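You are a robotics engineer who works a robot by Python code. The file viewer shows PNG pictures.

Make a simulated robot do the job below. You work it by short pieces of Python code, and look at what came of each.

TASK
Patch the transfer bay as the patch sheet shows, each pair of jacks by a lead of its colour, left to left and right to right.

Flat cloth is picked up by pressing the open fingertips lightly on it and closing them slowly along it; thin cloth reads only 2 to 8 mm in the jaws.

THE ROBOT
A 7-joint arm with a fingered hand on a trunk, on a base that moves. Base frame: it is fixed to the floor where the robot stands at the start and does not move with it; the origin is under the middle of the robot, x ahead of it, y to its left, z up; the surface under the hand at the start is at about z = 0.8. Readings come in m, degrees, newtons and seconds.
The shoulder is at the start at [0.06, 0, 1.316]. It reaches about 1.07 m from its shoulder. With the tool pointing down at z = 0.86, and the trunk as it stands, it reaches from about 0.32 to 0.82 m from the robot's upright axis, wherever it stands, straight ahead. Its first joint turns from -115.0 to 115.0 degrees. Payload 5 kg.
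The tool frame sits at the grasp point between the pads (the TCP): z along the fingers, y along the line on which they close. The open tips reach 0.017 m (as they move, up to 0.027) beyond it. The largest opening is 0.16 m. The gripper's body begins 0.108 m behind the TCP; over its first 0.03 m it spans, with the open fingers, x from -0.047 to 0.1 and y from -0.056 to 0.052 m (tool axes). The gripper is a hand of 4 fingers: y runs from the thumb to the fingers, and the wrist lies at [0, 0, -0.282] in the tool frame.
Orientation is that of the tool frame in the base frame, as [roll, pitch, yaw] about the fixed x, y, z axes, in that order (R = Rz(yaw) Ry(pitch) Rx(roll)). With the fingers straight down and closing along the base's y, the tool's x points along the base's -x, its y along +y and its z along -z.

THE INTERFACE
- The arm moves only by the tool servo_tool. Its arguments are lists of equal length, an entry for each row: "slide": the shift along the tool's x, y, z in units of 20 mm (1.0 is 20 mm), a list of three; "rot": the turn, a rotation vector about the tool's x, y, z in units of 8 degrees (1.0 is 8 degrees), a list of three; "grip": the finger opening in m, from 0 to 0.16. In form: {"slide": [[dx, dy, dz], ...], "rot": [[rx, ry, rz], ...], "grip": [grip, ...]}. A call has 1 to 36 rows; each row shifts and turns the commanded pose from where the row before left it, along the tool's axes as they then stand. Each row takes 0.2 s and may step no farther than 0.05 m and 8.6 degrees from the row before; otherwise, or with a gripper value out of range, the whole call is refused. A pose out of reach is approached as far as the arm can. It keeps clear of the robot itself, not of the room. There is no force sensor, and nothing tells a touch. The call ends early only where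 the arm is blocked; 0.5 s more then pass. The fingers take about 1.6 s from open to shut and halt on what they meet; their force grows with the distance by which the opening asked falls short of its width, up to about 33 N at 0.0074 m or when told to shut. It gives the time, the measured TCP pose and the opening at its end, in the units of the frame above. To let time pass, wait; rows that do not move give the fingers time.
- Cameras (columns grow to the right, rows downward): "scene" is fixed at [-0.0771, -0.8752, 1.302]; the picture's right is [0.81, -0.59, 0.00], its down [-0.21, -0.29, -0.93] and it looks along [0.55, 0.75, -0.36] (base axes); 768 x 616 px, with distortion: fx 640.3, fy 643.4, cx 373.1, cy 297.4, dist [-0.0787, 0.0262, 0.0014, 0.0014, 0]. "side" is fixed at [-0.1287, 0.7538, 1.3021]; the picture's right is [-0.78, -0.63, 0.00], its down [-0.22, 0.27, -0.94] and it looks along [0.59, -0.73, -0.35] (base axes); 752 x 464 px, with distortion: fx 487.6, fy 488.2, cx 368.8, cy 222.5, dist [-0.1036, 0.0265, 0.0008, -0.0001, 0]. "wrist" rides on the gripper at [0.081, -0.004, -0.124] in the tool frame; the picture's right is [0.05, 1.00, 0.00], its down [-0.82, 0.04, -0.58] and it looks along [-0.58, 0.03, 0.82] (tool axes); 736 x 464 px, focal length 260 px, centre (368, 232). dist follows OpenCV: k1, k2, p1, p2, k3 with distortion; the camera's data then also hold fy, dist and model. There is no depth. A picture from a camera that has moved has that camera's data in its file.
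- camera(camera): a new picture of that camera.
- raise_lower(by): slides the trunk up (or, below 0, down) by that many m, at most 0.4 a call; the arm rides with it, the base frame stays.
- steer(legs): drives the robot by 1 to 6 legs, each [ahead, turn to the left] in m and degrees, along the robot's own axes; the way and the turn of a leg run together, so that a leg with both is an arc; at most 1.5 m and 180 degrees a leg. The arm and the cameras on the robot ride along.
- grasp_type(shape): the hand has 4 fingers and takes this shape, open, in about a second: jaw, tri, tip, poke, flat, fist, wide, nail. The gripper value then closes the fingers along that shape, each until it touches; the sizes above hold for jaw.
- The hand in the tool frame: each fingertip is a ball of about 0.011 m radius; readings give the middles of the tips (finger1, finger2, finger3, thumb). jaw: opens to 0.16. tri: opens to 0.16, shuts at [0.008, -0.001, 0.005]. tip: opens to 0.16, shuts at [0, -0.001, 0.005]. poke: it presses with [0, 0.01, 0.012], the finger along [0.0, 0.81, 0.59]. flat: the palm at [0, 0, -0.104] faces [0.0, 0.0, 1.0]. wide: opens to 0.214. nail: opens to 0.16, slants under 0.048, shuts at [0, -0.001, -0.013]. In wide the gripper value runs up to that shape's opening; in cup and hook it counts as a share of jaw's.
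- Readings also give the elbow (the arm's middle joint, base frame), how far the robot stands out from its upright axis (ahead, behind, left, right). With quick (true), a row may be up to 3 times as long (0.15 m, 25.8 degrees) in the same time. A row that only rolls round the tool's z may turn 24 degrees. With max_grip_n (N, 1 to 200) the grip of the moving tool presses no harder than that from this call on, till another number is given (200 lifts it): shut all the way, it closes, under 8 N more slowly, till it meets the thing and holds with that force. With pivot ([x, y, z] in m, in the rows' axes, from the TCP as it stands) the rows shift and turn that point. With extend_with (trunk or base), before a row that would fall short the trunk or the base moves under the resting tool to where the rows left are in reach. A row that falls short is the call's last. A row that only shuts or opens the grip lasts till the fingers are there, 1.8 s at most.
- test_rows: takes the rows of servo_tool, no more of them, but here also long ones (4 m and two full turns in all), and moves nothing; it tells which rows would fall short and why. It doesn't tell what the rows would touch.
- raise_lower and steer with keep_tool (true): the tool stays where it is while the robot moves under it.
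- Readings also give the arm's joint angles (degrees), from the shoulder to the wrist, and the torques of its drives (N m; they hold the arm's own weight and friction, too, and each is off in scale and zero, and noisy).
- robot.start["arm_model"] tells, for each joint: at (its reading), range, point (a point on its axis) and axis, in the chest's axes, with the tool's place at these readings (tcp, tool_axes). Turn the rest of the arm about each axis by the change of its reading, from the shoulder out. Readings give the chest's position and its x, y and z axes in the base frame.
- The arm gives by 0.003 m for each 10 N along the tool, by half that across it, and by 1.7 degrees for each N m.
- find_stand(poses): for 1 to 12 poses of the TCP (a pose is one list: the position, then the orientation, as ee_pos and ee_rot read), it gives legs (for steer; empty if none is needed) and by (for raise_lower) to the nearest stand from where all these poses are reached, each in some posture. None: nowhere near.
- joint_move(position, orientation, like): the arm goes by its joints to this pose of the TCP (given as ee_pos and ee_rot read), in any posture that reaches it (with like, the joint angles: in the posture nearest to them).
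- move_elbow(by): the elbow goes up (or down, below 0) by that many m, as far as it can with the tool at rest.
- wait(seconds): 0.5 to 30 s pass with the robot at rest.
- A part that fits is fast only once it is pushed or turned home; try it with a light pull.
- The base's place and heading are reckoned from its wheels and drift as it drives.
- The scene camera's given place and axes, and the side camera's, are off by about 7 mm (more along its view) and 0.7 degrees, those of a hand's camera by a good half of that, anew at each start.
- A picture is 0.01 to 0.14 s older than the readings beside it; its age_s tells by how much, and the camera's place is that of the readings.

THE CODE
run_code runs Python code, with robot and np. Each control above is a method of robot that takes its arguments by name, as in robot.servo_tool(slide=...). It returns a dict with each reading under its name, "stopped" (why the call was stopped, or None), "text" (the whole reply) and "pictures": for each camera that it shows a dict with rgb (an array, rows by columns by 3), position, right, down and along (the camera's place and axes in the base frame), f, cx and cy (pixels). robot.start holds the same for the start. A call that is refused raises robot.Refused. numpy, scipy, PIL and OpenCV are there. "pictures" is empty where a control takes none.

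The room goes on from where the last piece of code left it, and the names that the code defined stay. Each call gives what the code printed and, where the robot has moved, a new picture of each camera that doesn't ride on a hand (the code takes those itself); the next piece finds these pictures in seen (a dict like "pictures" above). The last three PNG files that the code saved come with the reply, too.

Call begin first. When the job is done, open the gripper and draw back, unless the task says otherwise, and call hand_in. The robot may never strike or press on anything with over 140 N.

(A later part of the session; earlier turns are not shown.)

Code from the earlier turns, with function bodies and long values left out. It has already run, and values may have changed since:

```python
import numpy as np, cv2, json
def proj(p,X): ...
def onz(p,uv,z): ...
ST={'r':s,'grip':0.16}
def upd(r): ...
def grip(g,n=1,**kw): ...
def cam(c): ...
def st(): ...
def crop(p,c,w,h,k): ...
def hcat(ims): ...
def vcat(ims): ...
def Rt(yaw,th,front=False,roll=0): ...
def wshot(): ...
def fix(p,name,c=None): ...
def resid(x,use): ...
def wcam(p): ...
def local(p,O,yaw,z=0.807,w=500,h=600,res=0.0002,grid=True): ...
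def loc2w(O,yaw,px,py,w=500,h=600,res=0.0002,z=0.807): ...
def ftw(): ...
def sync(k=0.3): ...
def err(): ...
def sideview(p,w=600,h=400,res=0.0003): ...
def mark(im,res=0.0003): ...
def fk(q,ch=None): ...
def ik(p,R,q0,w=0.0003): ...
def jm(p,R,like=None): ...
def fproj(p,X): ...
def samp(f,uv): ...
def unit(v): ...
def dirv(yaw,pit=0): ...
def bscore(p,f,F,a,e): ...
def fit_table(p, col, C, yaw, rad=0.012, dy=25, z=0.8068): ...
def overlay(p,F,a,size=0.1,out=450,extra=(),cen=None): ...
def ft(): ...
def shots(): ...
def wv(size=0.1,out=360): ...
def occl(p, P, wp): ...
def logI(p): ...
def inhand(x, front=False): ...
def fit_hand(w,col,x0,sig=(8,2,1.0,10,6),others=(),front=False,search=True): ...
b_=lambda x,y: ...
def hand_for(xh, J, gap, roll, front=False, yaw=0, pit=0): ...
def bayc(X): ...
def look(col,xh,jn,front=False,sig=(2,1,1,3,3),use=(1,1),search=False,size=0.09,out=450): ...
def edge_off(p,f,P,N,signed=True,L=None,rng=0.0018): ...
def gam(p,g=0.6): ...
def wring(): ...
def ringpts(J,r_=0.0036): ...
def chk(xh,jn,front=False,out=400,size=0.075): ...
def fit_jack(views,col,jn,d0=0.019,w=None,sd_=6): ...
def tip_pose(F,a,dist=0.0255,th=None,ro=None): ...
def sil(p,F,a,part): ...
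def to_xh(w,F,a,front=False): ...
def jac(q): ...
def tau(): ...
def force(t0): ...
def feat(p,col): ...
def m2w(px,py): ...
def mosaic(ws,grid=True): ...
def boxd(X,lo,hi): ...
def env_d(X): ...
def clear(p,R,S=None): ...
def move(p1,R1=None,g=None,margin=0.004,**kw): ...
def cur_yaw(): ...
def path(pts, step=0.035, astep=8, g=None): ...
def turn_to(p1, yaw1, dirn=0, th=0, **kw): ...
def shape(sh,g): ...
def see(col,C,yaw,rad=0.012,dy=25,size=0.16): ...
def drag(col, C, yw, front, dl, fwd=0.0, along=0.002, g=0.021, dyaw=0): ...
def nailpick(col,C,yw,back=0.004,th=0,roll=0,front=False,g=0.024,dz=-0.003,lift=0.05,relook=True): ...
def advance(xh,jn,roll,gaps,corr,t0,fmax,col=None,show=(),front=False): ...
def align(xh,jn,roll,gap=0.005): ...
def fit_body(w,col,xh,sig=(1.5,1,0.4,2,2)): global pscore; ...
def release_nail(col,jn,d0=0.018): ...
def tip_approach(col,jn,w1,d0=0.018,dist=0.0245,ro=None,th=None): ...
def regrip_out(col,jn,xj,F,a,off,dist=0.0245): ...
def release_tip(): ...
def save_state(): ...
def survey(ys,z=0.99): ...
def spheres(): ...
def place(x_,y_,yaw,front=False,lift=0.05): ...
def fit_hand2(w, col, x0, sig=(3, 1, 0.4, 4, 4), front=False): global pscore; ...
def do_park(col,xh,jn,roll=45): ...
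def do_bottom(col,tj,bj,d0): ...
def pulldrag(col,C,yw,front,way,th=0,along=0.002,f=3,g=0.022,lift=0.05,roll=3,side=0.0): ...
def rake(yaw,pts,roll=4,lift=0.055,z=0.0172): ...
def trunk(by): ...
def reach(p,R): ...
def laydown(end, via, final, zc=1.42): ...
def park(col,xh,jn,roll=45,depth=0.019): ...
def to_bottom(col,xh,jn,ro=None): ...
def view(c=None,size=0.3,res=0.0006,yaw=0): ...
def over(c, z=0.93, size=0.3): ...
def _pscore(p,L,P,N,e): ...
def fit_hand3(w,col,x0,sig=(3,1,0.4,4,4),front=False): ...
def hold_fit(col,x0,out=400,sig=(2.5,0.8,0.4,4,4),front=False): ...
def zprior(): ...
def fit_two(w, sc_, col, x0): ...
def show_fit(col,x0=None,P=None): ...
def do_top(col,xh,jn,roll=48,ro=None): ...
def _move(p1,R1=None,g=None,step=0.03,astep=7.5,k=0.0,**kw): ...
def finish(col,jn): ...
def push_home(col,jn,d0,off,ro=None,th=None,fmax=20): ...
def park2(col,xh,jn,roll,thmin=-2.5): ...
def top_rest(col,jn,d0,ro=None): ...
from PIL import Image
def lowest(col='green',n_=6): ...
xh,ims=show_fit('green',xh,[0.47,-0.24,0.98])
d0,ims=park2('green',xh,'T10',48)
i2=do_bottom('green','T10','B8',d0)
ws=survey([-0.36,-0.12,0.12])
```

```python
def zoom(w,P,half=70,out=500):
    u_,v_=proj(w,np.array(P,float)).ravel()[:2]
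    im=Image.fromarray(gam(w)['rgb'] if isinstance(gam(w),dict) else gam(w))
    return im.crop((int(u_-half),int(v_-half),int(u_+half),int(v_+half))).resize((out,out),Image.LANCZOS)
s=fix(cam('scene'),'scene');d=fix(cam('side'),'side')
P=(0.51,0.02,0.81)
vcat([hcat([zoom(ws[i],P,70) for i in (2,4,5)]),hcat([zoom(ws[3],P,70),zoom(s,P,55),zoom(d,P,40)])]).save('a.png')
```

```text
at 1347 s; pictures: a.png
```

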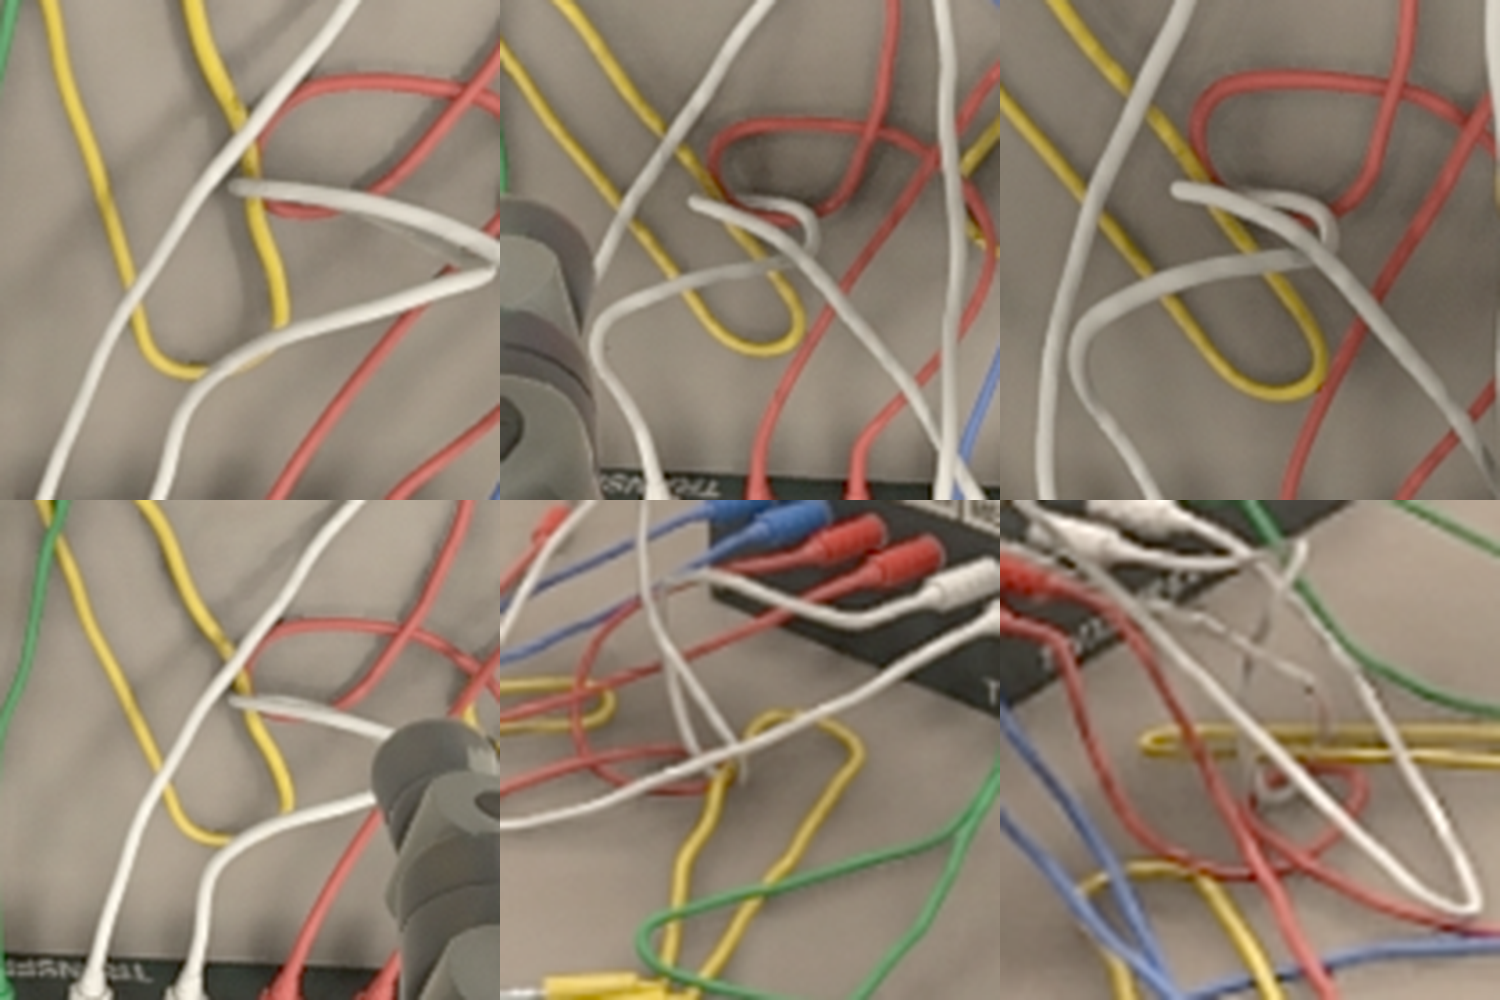

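```python
move([0.44,0.2,0.99],Rt(7,0));w1=wcam(wshot())
move([0.42,0.3,0.96],Rt(7,-7));w2=wcam(wshot())
s=fix(cam('scene'),'scene');d=fix(cam('side'),'side')
P=(0.40,0.17,0.81)
vcat([hcat([zoom(w,P,80) for w in (ws[4],w1,w2)]),hcat([zoom(ws[2],P,60),zoom(s,P,55),zoom(d,P,50)])]).save('a.png')
```

```text
at 1349 s; pictures: scene, side, a.png
```

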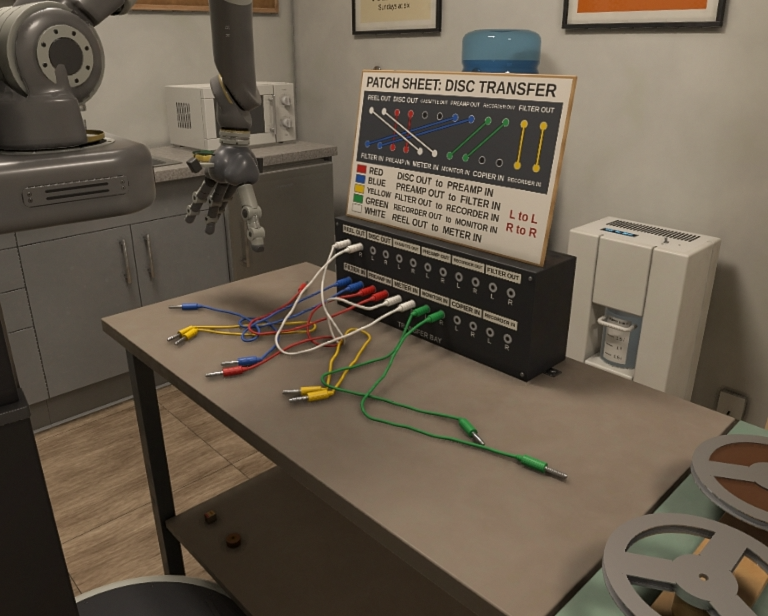

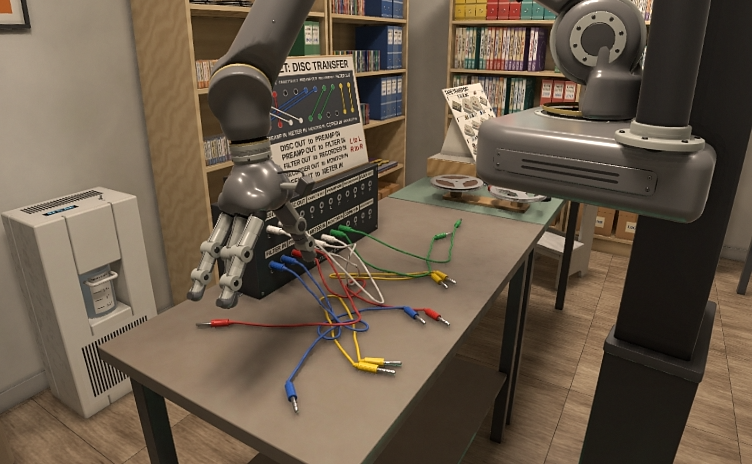

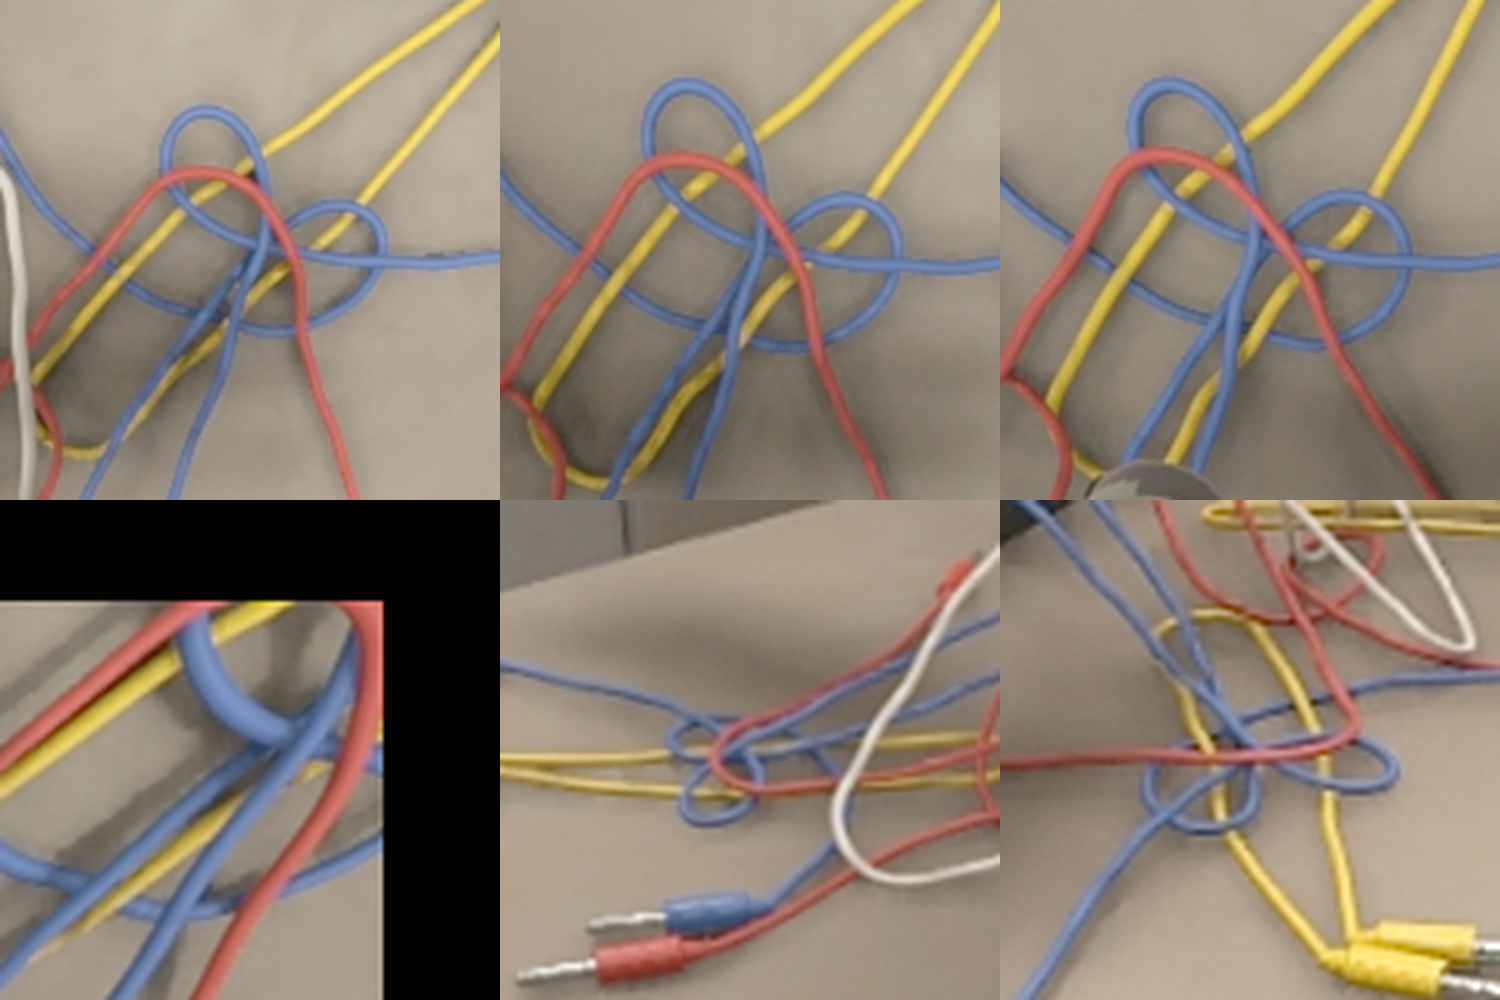

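```python
move([0.45,0.1,1.03],Rt(7,0),step=0.04);move([0.44,-0.2,1.01],Rt(7,0),step=0.04)
turn_to([0.39,-0.17,0.95],190,-1,astep=8)
move([0.345,-0.13,0.89],Rt(190,0))
YL,yL,sc,im=see('yellow',(0.356,-0.105),150,0.006,15,0.2)
YR,yR,sc,im2=see('yellow',(0.358,-0.124),168,0.006,15,0.2)
im3,w=view((0.36,-0.12),0.24)
hcat([im,im2,im3]).save('a.png');st()
```

```text
plug yellow [ 0.3554 -0.1056  0.8068] 150.0 score 0.48
plug yellow [ 0.3558 -0.1249  0.8068] 164.6 score 0.47
1359.4 [0.346, -0.1296, 0.8911] [179.7, -0.1, 10.1] g 0.1593 q [27.8, 42.9, 3.3, 140.0, 38.6, -4.5, 18.3] ch [0.0008, -0.0002, 1.3103]
at 1359 s; pictures: scene, side, a.png
```

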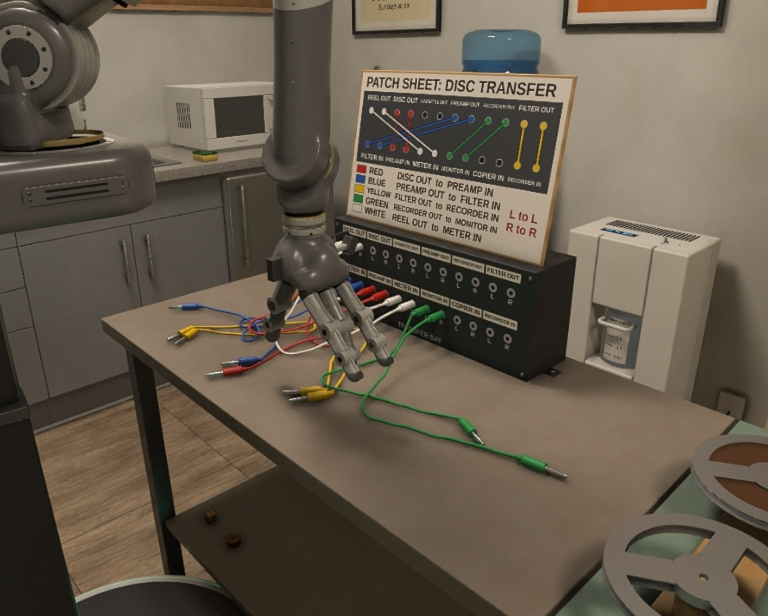

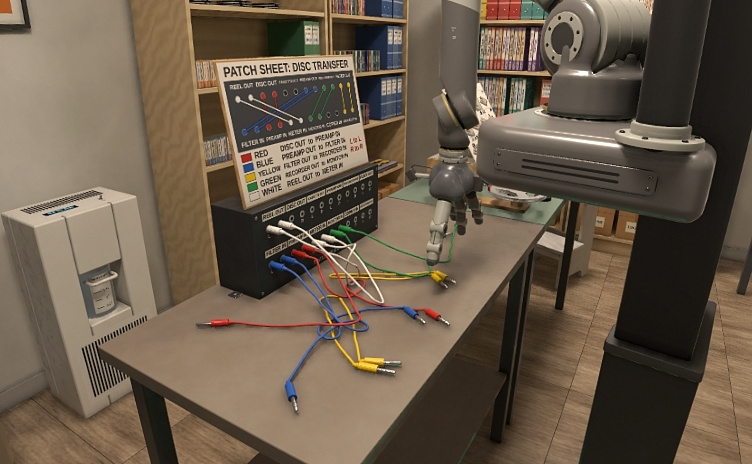

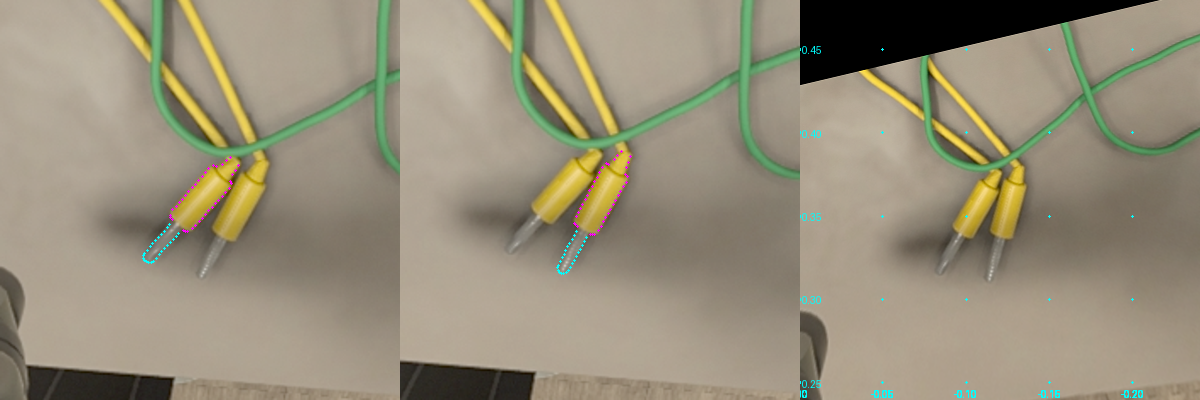

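```python
rake(200,[(0.315,-0.0985),(0.328,-0.112),(0.328,-0.131),(0.331,-0.148),(0.335,-0.156)],roll=7,z=0.0148)
move([0.35,-0.15,0.885],Rt(205,0))
YR,yR,sc,im2=see('yellow',(0.36,-0.146),220,0.012,30,0.2)
im3,w=view((0.36,-0.12),0.24)
hcat([im2,im3]).save('a.png');st()
```

```text
down [-0.4 -0.5  1. ] [-0.2 -1.  -1.2]
plug yellow [ 0.3608 -0.1471  0.8068] 223.0 score 0.51
1368.5 [0.3491, -0.1496, 0.8855] [179.9, -0.2, 25.0] g 0.1593 q [29.0, 44.0, 1.5, 137.7, 27.5, -2.3, 10.7] ch [0.0009, -0.0006, 1.3103]
at 1368 s; pictures: scene, side, a.png
```

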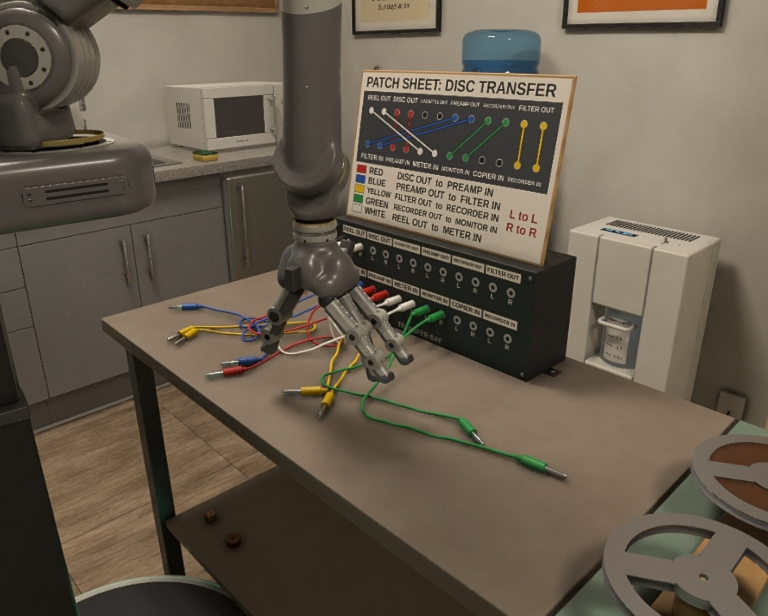

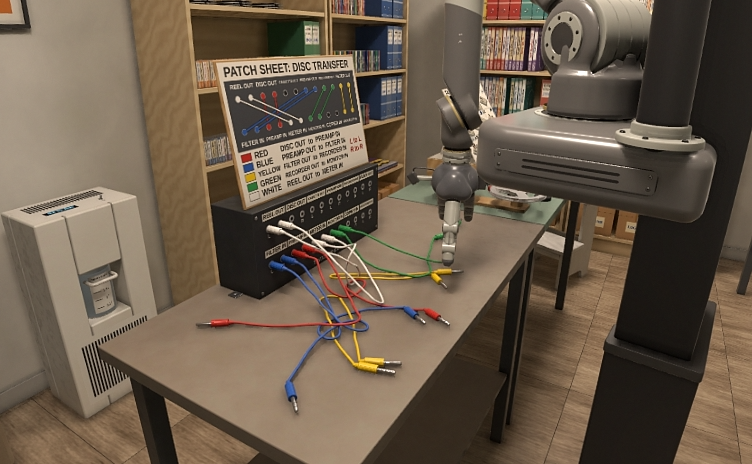

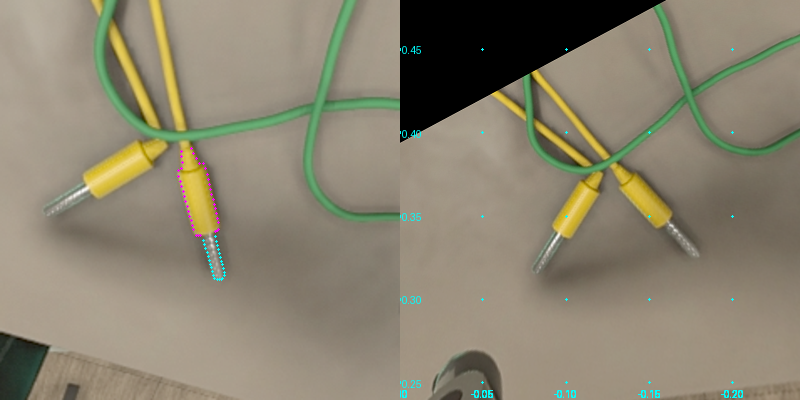

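```python
grip(0.022)
YR,yR,sc,im=pulldrag('yellow',YR,yR,False,[(0.345,-0.18,210),(0.337,-0.215,200),(0.335,-0.25,190)],along=0.003)
im3,w=view((0.38,-0.18),0.3)
hcat([im,im3]).save('a.png');st()
```

```text
down [ 0.5 -0.4 -0. ] [ 0.  -0.7 -2.1]
w 0.002 [ 0.3 -0.3  0.2]
w 0.0017 [-0.5  0.   0.5] [ 0.4 -0.1 -1.9]
w 0.0012 [-2.2 -0.3  1.1] [-0.2 -0.4 -2.9]
w 0.0009 [-1.6 -0.7  2.1] [ 1.5  2.4 -1.3]
plug yellow [ 0.3488 -0.2352  0.8068] 235.5 score 0.54
1382.0 [0.3338, -0.2505, 0.8726] [176.8, -0.1, 9.9] g 0.0231 q [38.9, 46.9, -2.0, 131.7, 26.7, -1.5, 13.8] ch [0.001, -0.0004, 1.3103]
at 1382 s; pictures: scene, side, a.png
```

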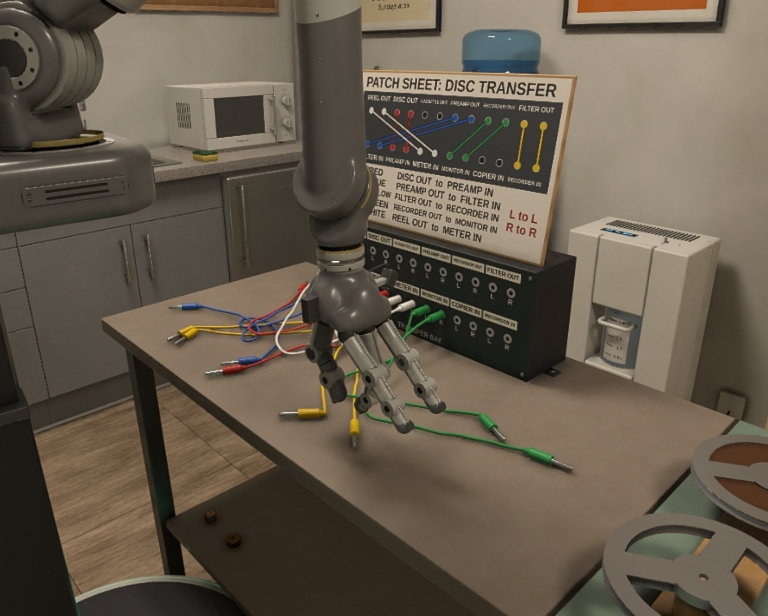

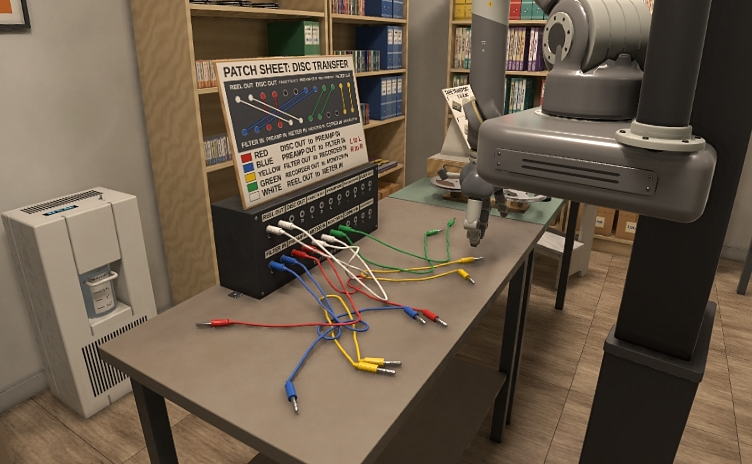

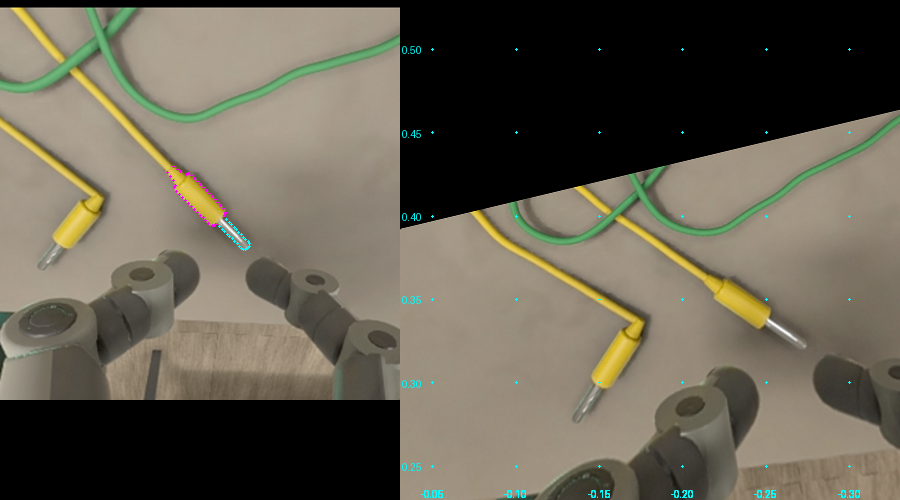

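```python
move([0.345,-0.24,0.91],Rt(230,0)); shape('nail',0.024)
xh,ims=nailpick('yellow',YR,yR,th=5,roll=1.0,lift=0.04)
hcat(ims).save('a.png');st()
```

```text
plug yellow [ 0.348  -0.2353  0.8068] 235.5 score 0.55
down z 0.7991 [-0.  -0.2  2.1] [ 0.4 -0.6  1.2] [0.8136 0.8115 0.8172 0.8124]
shut 0.012
lift 0.0076
t 1394.0 w 0.0057 [ -1.   11.8 -12.2] [  0.4 -17.9 -14. ] idle [30.1 94.9  3.6] [-30.6  95.1   4.4]
in hand [19.7 -2.4 -7.4  1.7 -0.4] 28.3 w 0.0057
1394.0 [0.3521, -0.2332, 0.8414] [178.7, 4.9, 55.5] g 0.0057 q [28.9, 52.7, -5.9, 128.2, 7.1, -2.1, -4.1] ch [0.0008, -0.0002, 1.3103]
at 1394 s; pictures: scene, side, a.png
```

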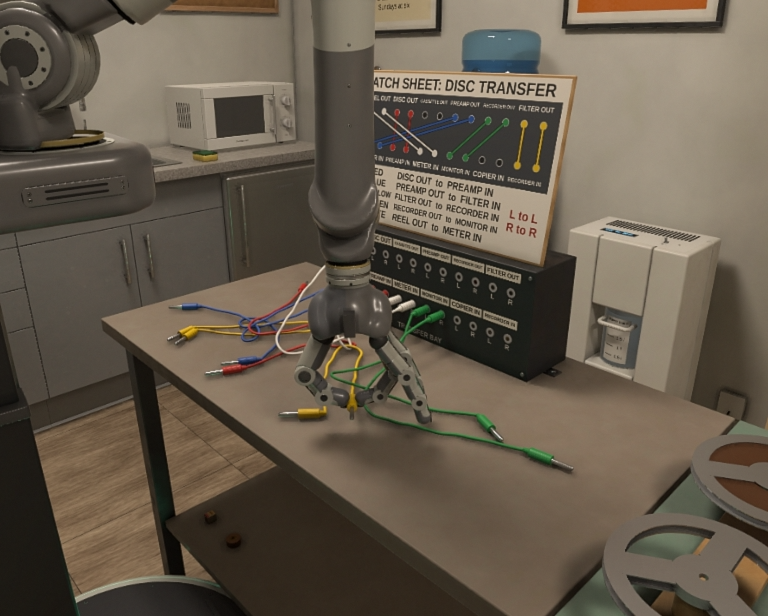

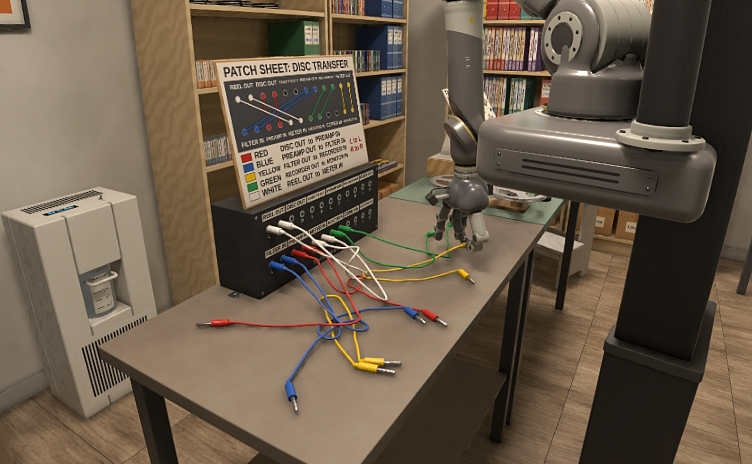

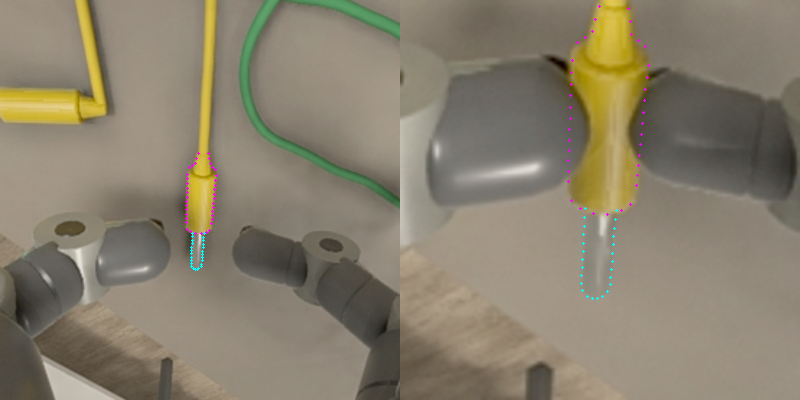

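```python
def pulls(pts,yaw,fmax=6,P=(0.48,-0.03,0.82)):
    ims=[];t0=tau()
    for p in pts:
        move(p,Rt(yaw,3),step=0.008);f=force(t0);print(np.round(p,3),'F',f.round(1),'w',ST['r']['grip_width'])
        s=fix(cam('scene'),'scene');d=fix(cam('side'),'side');ims.append(vcat([zoom(s,P,80,400),zoom(d,P,60,400)]))
        if np.linalg.norm(f)>fmax: print('force');break
        t0=tau()
    return ims
ims=pulls([(0.34,-0.27,0.85),(0.335,-0.31,0.855),(0.33,-0.35,0.86),(0.33,-0.39,0.865)],245)
hcat(ims).save('a.png')
```

```text
[ 0.34 -0.27  0.85] F [-0.8  0.  -0.1] w 0.0057
[ 0.335 -0.31   0.855] F [-0.4  0.2 -3. ] w 0.0057
[ 0.33 -0.35  0.86] F [ 0.  -0.6 -3.7] w 0.0048
[ 0.33  -0.39   0.865] F [-0.2 -0.4 -2.5] w 0.0039
at 1402 s; pictures: scene, side, a.png
```

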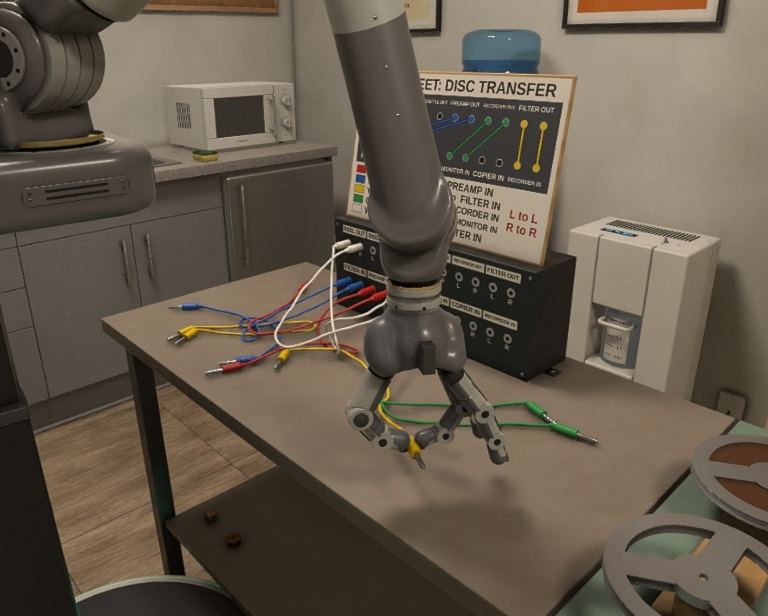

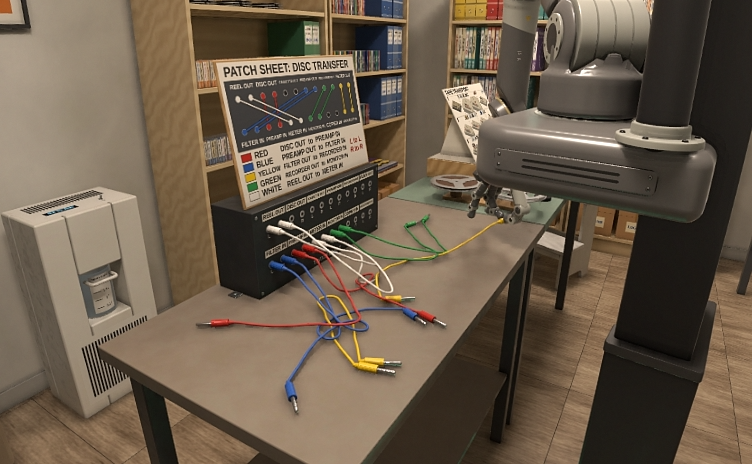

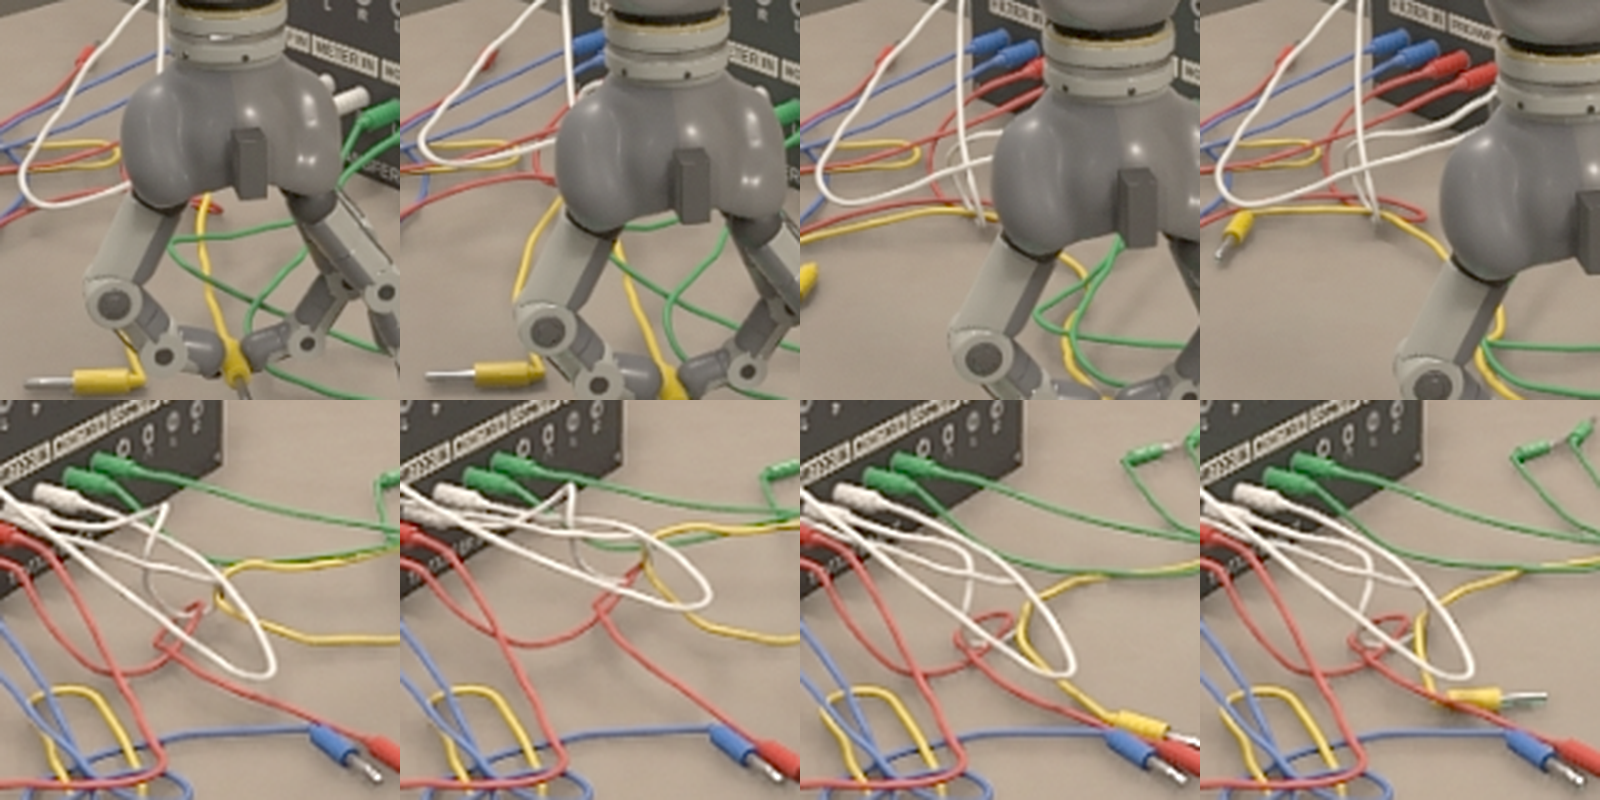

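```python
ft();x,im=hold_fit('yellow',xh,sig=(4,1,1,8,3));im.save('a.png')
```

```text
t 1401.4 w 0.0039 [  0.1  10.5 -12.3] [  0.5 -16.3 -14.2] idle [30.1 94.9  3.6] [-30.6  95.1   4.4]
in hand [17.4 -2.3 -6.7  1.1  1.3] 29.3 w 0.0039
at 1402 s; pictures: a.png
```

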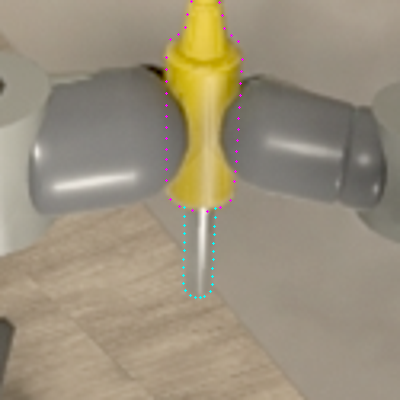

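```python
xh=x
ims=pulls([(0.32,-0.42,0.865),(0.31,-0.445,0.865),(0.30,-0.47,0.865),(0.29,-0.495,0.865)],245)
hcat(ims).save('a.png');ft()
```

```text
[ 0.32  -0.42   0.865] F [-0.3  0.4  0. ] w 0.0039
[ 0.31  -0.445  0.865] F [-0.7 -0.2 -1.4] w 0.0039
[ 0.3   -0.47   0.865] F [ 0.2  0.3 -0.8] w 0.0039
[ 0.29  -0.495  0.865] F [-0.4 -0.3 -1.4] w 0.0039
t 1407.1 w 0.0039 [  0.1  10.5 -12.3] [  0.5 -16.3 -14.2] idle [30.1 94.9  3.6] [-30.6  95.1   4.4]
at 1407 s; pictures: scene, side, a.png
```

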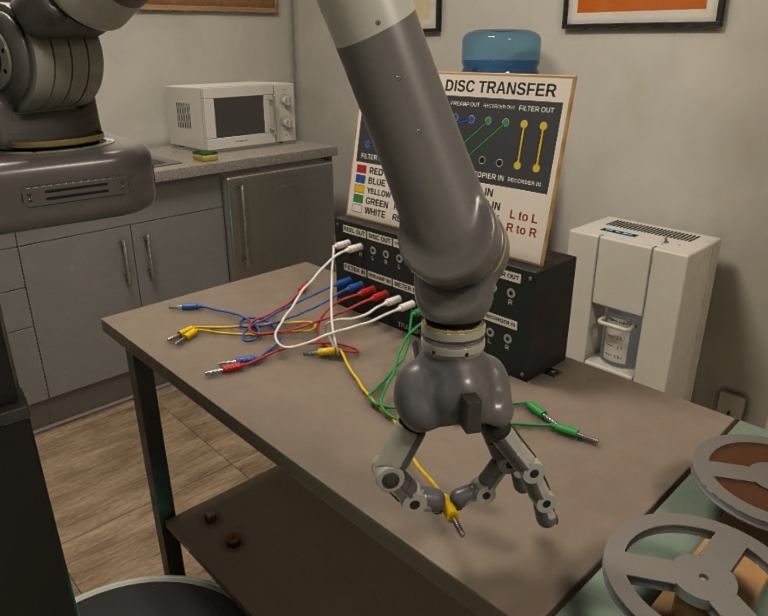

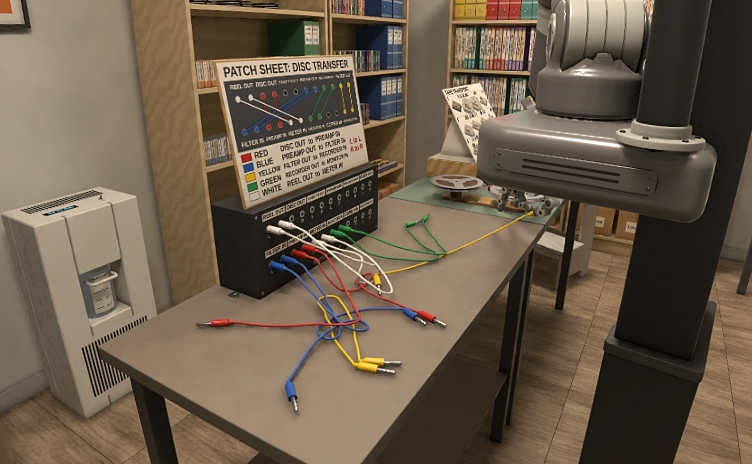

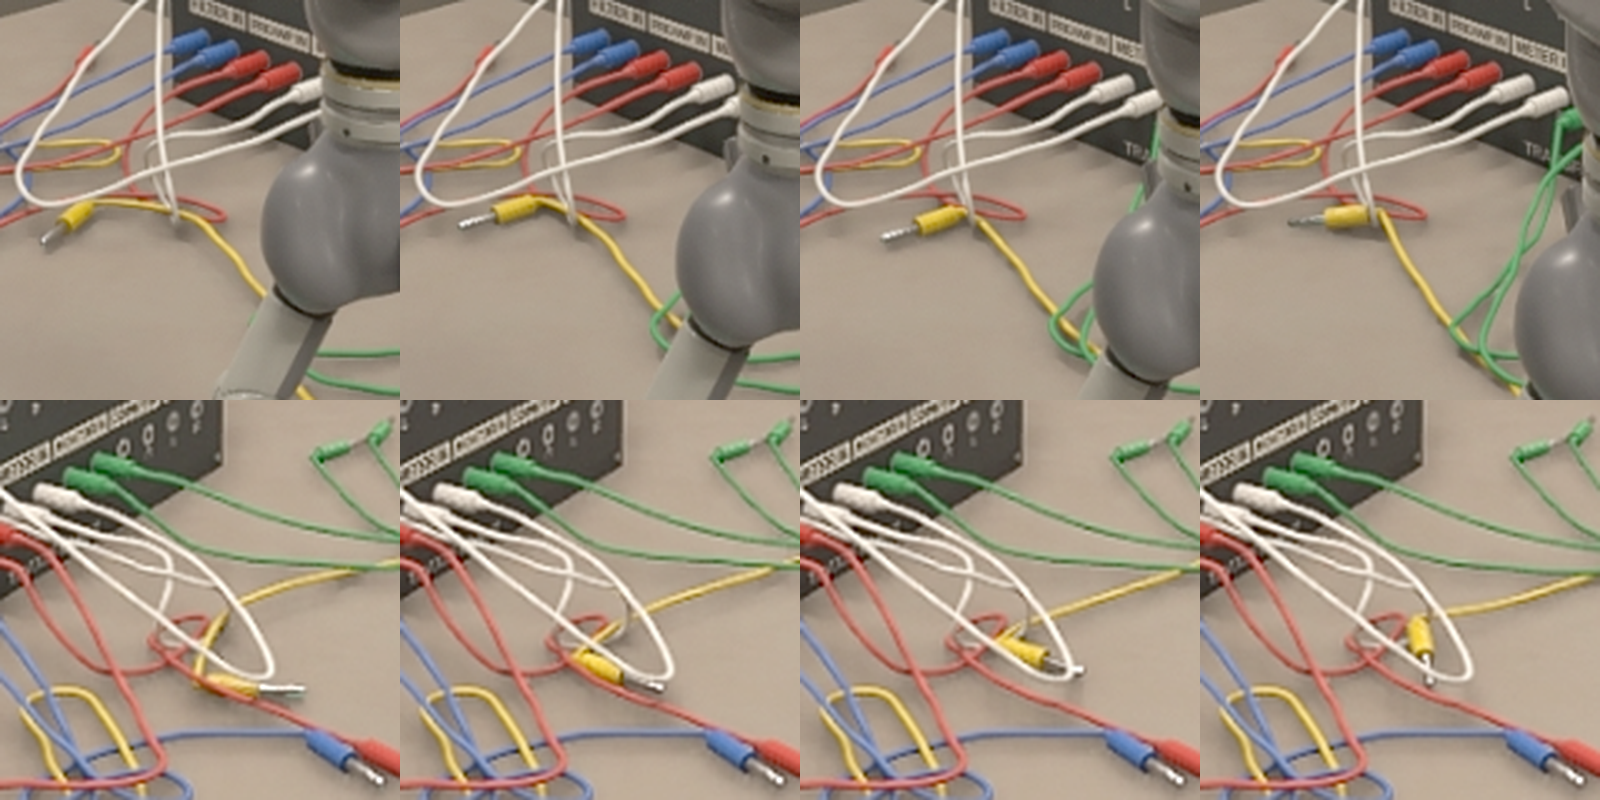

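```python
ims=pulls([(0.275,-0.515,0.88),(0.255,-0.53,0.90),(0.23,-0.545,0.92),(0.205,-0.555,0.94)],242)
hcat(ims).save('a.png');ft();st()
```

```text
Traceback (most recent call last):
  File "code104", line 1, in <module>
    ims=pulls([(0.275,-0.515,0.88),(0.255,-0.53,0.90),(0.23,-0.545,0.92),(0.205,-0.555,0.94)],242)
  File "code101", line 4, in pulls
    move(p,Rt(yaw,3),step=0.008);f=force(t0);print(np.round(p,3),'F',f.round(1),'w',ST['r']['grip_width'])
    ~~~~^^^^^^^^^^^^^^^^^^^^^^^^
  File "code33", line 22, in move
    if min(c[1:])[0]<min(margin,c[0][0]-0.0005): raise RuntimeError('clearance %s'%(min(c),))
                                                 ^^^^^^^^^^^^^^^^^^^^^^^^^^^^^^^^^^^^^^^^^^^^
RuntimeError: clearance (np.float64(0.0011687619476861248), 15)
at 1407 s; pictures: none, as the robot has not moved
```

```python
s=fix(cam('scene'),'scene');d=fix(cam('side'),'side')
for uv in [(603,560),(690,456)]: print(onz(s,uv,0.85).round(3),onz(s,uv,0.88).round(3))
```

```text
[ 0.373 -0.629  0.85 ] [ 0.343 -0.646  0.88 ]
[ 0.603 -0.59   0.85 ] [ 0.558 -0.61   0.88 ]
at 1407 s; pictures: none, as the robot has not moved
```

```python
ims=pulls([(0.272,-0.502,0.90),(0.252,-0.515,0.925),(0.228,-0.53,0.94),(0.20,-0.545,0.955)],242)
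hcat(ims).save('a.png');ft();st()
```

```text
[ 0.272 -0.502  0.9  ] F [0.9 0.3 0. ] w 0.0039
[ 0.252 -0.515  0.925] F [ 0.2  0.  -1.2] w 0.0039
[ 0.228 -0.53   0.94 ] F [-0.6  0.2  1.4] w 0.0039
[ 0.2   -0.545  0.955] F [-0.3 -0.7 -2.4] w 0.0039
t 1413.5 w 0.0039 [  0.1  10.5 -12.3] [  0.5 -16.3 -14.2] idle [30.1 94.9  3.6] [-30.6  95.1   4.4]
1413.5 [0.2002, -0.546, 0.9555] [180.0, 2.8, 62.0] g 0.0039 q [75.3, 46.5, 0.9, 100.9, -14.3, 35.4, -51.3] ch [-0.0001, -0.0006, 1.3087]
at 1413 s; pictures: scene, side, a.png
```

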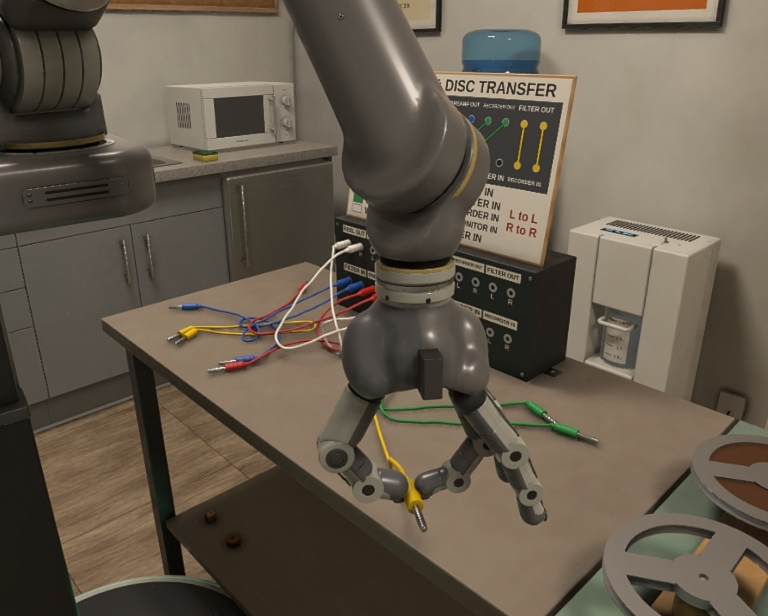

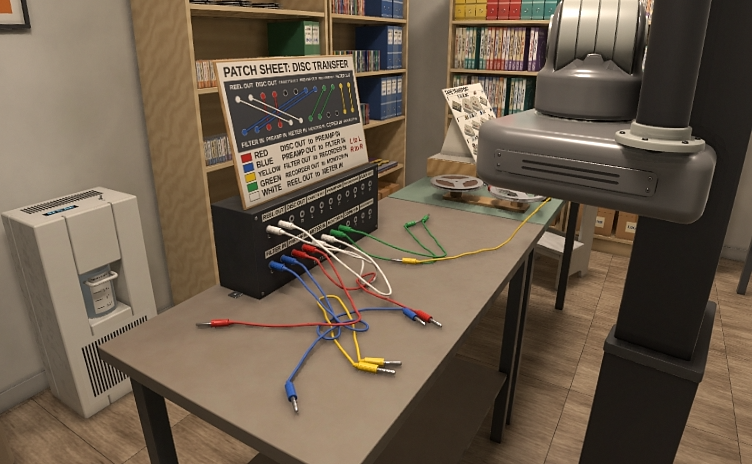

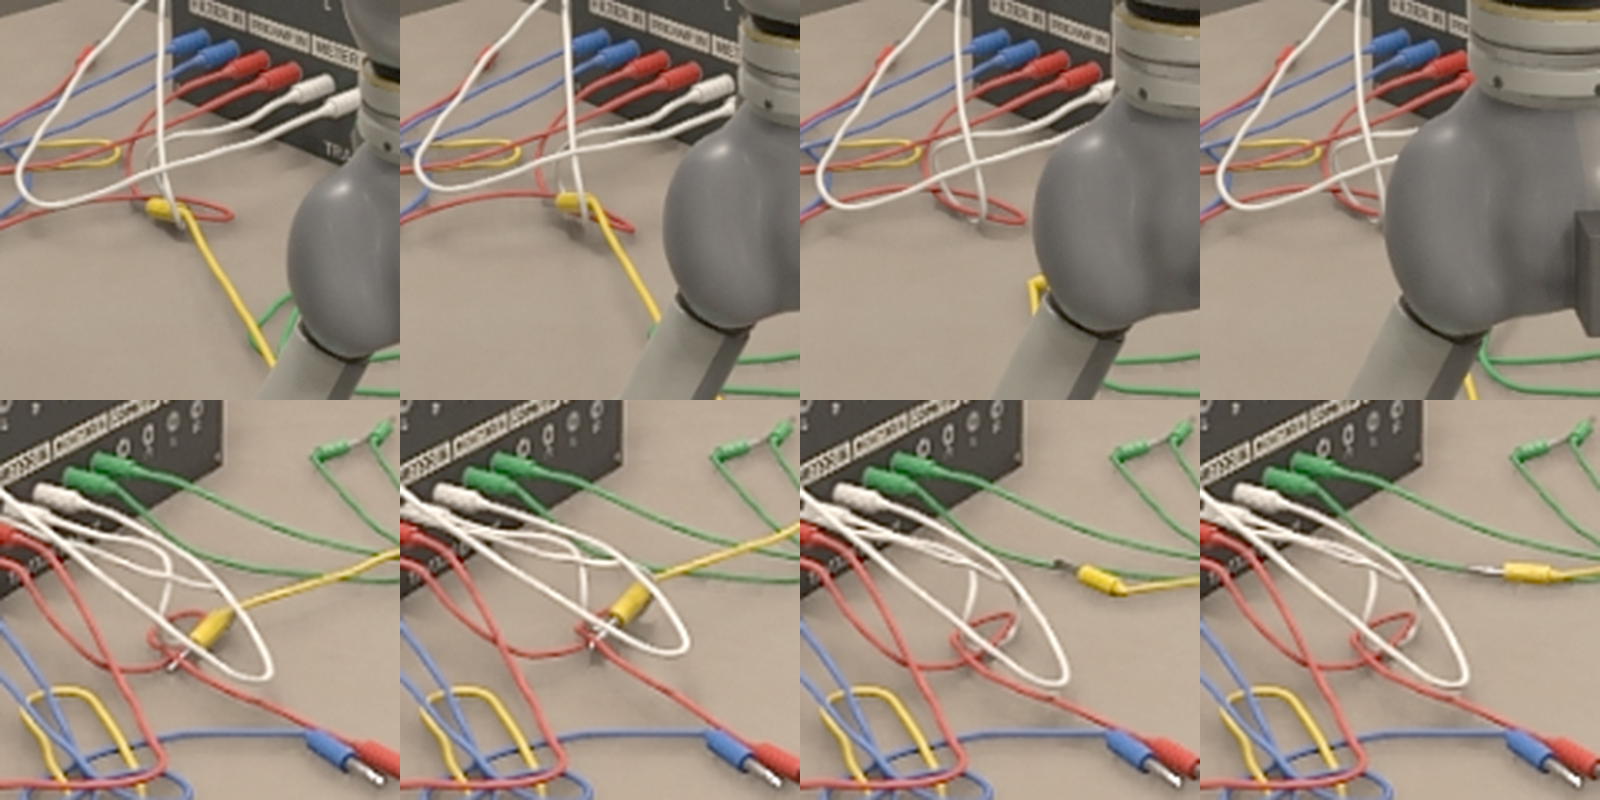

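```python
move([0.27,-0.45,1.10],Rt(250,0),step=0.012)
s1=cam('side')
move([0.36,-0.33,1.25],Rt(285,0),step=0.012,astep=6)
s2=cam('side')
move([0.44,-0.33,1.37],Rt(330,0),step=0.012,astep=6)
upd(robot.wait(seconds=2));st();ft()
hcat([crop(s1,(450,230),240,200,2),crop(s2,(450,230),240,200,2)]).save('a.png')
```

```text
1426.5 [0.4417, -0.3304, 1.3696] [-180.0, 0.3, 149.8] g 0.0038 q [62.3, 11.5, 25.1, 90.0, -33.6, 95.1, -125.2] ch [-0.0001, 0.0004, 1.3111]
t 1426.5 w 0.0038 [  0.1  10.5 -12.3] [  0.5 -16.3 -14.2] idle [30.1 94.9  3.6] [-30.6  95.1   4.4]
at 1427 s; pictures: scene, side, a.png
```

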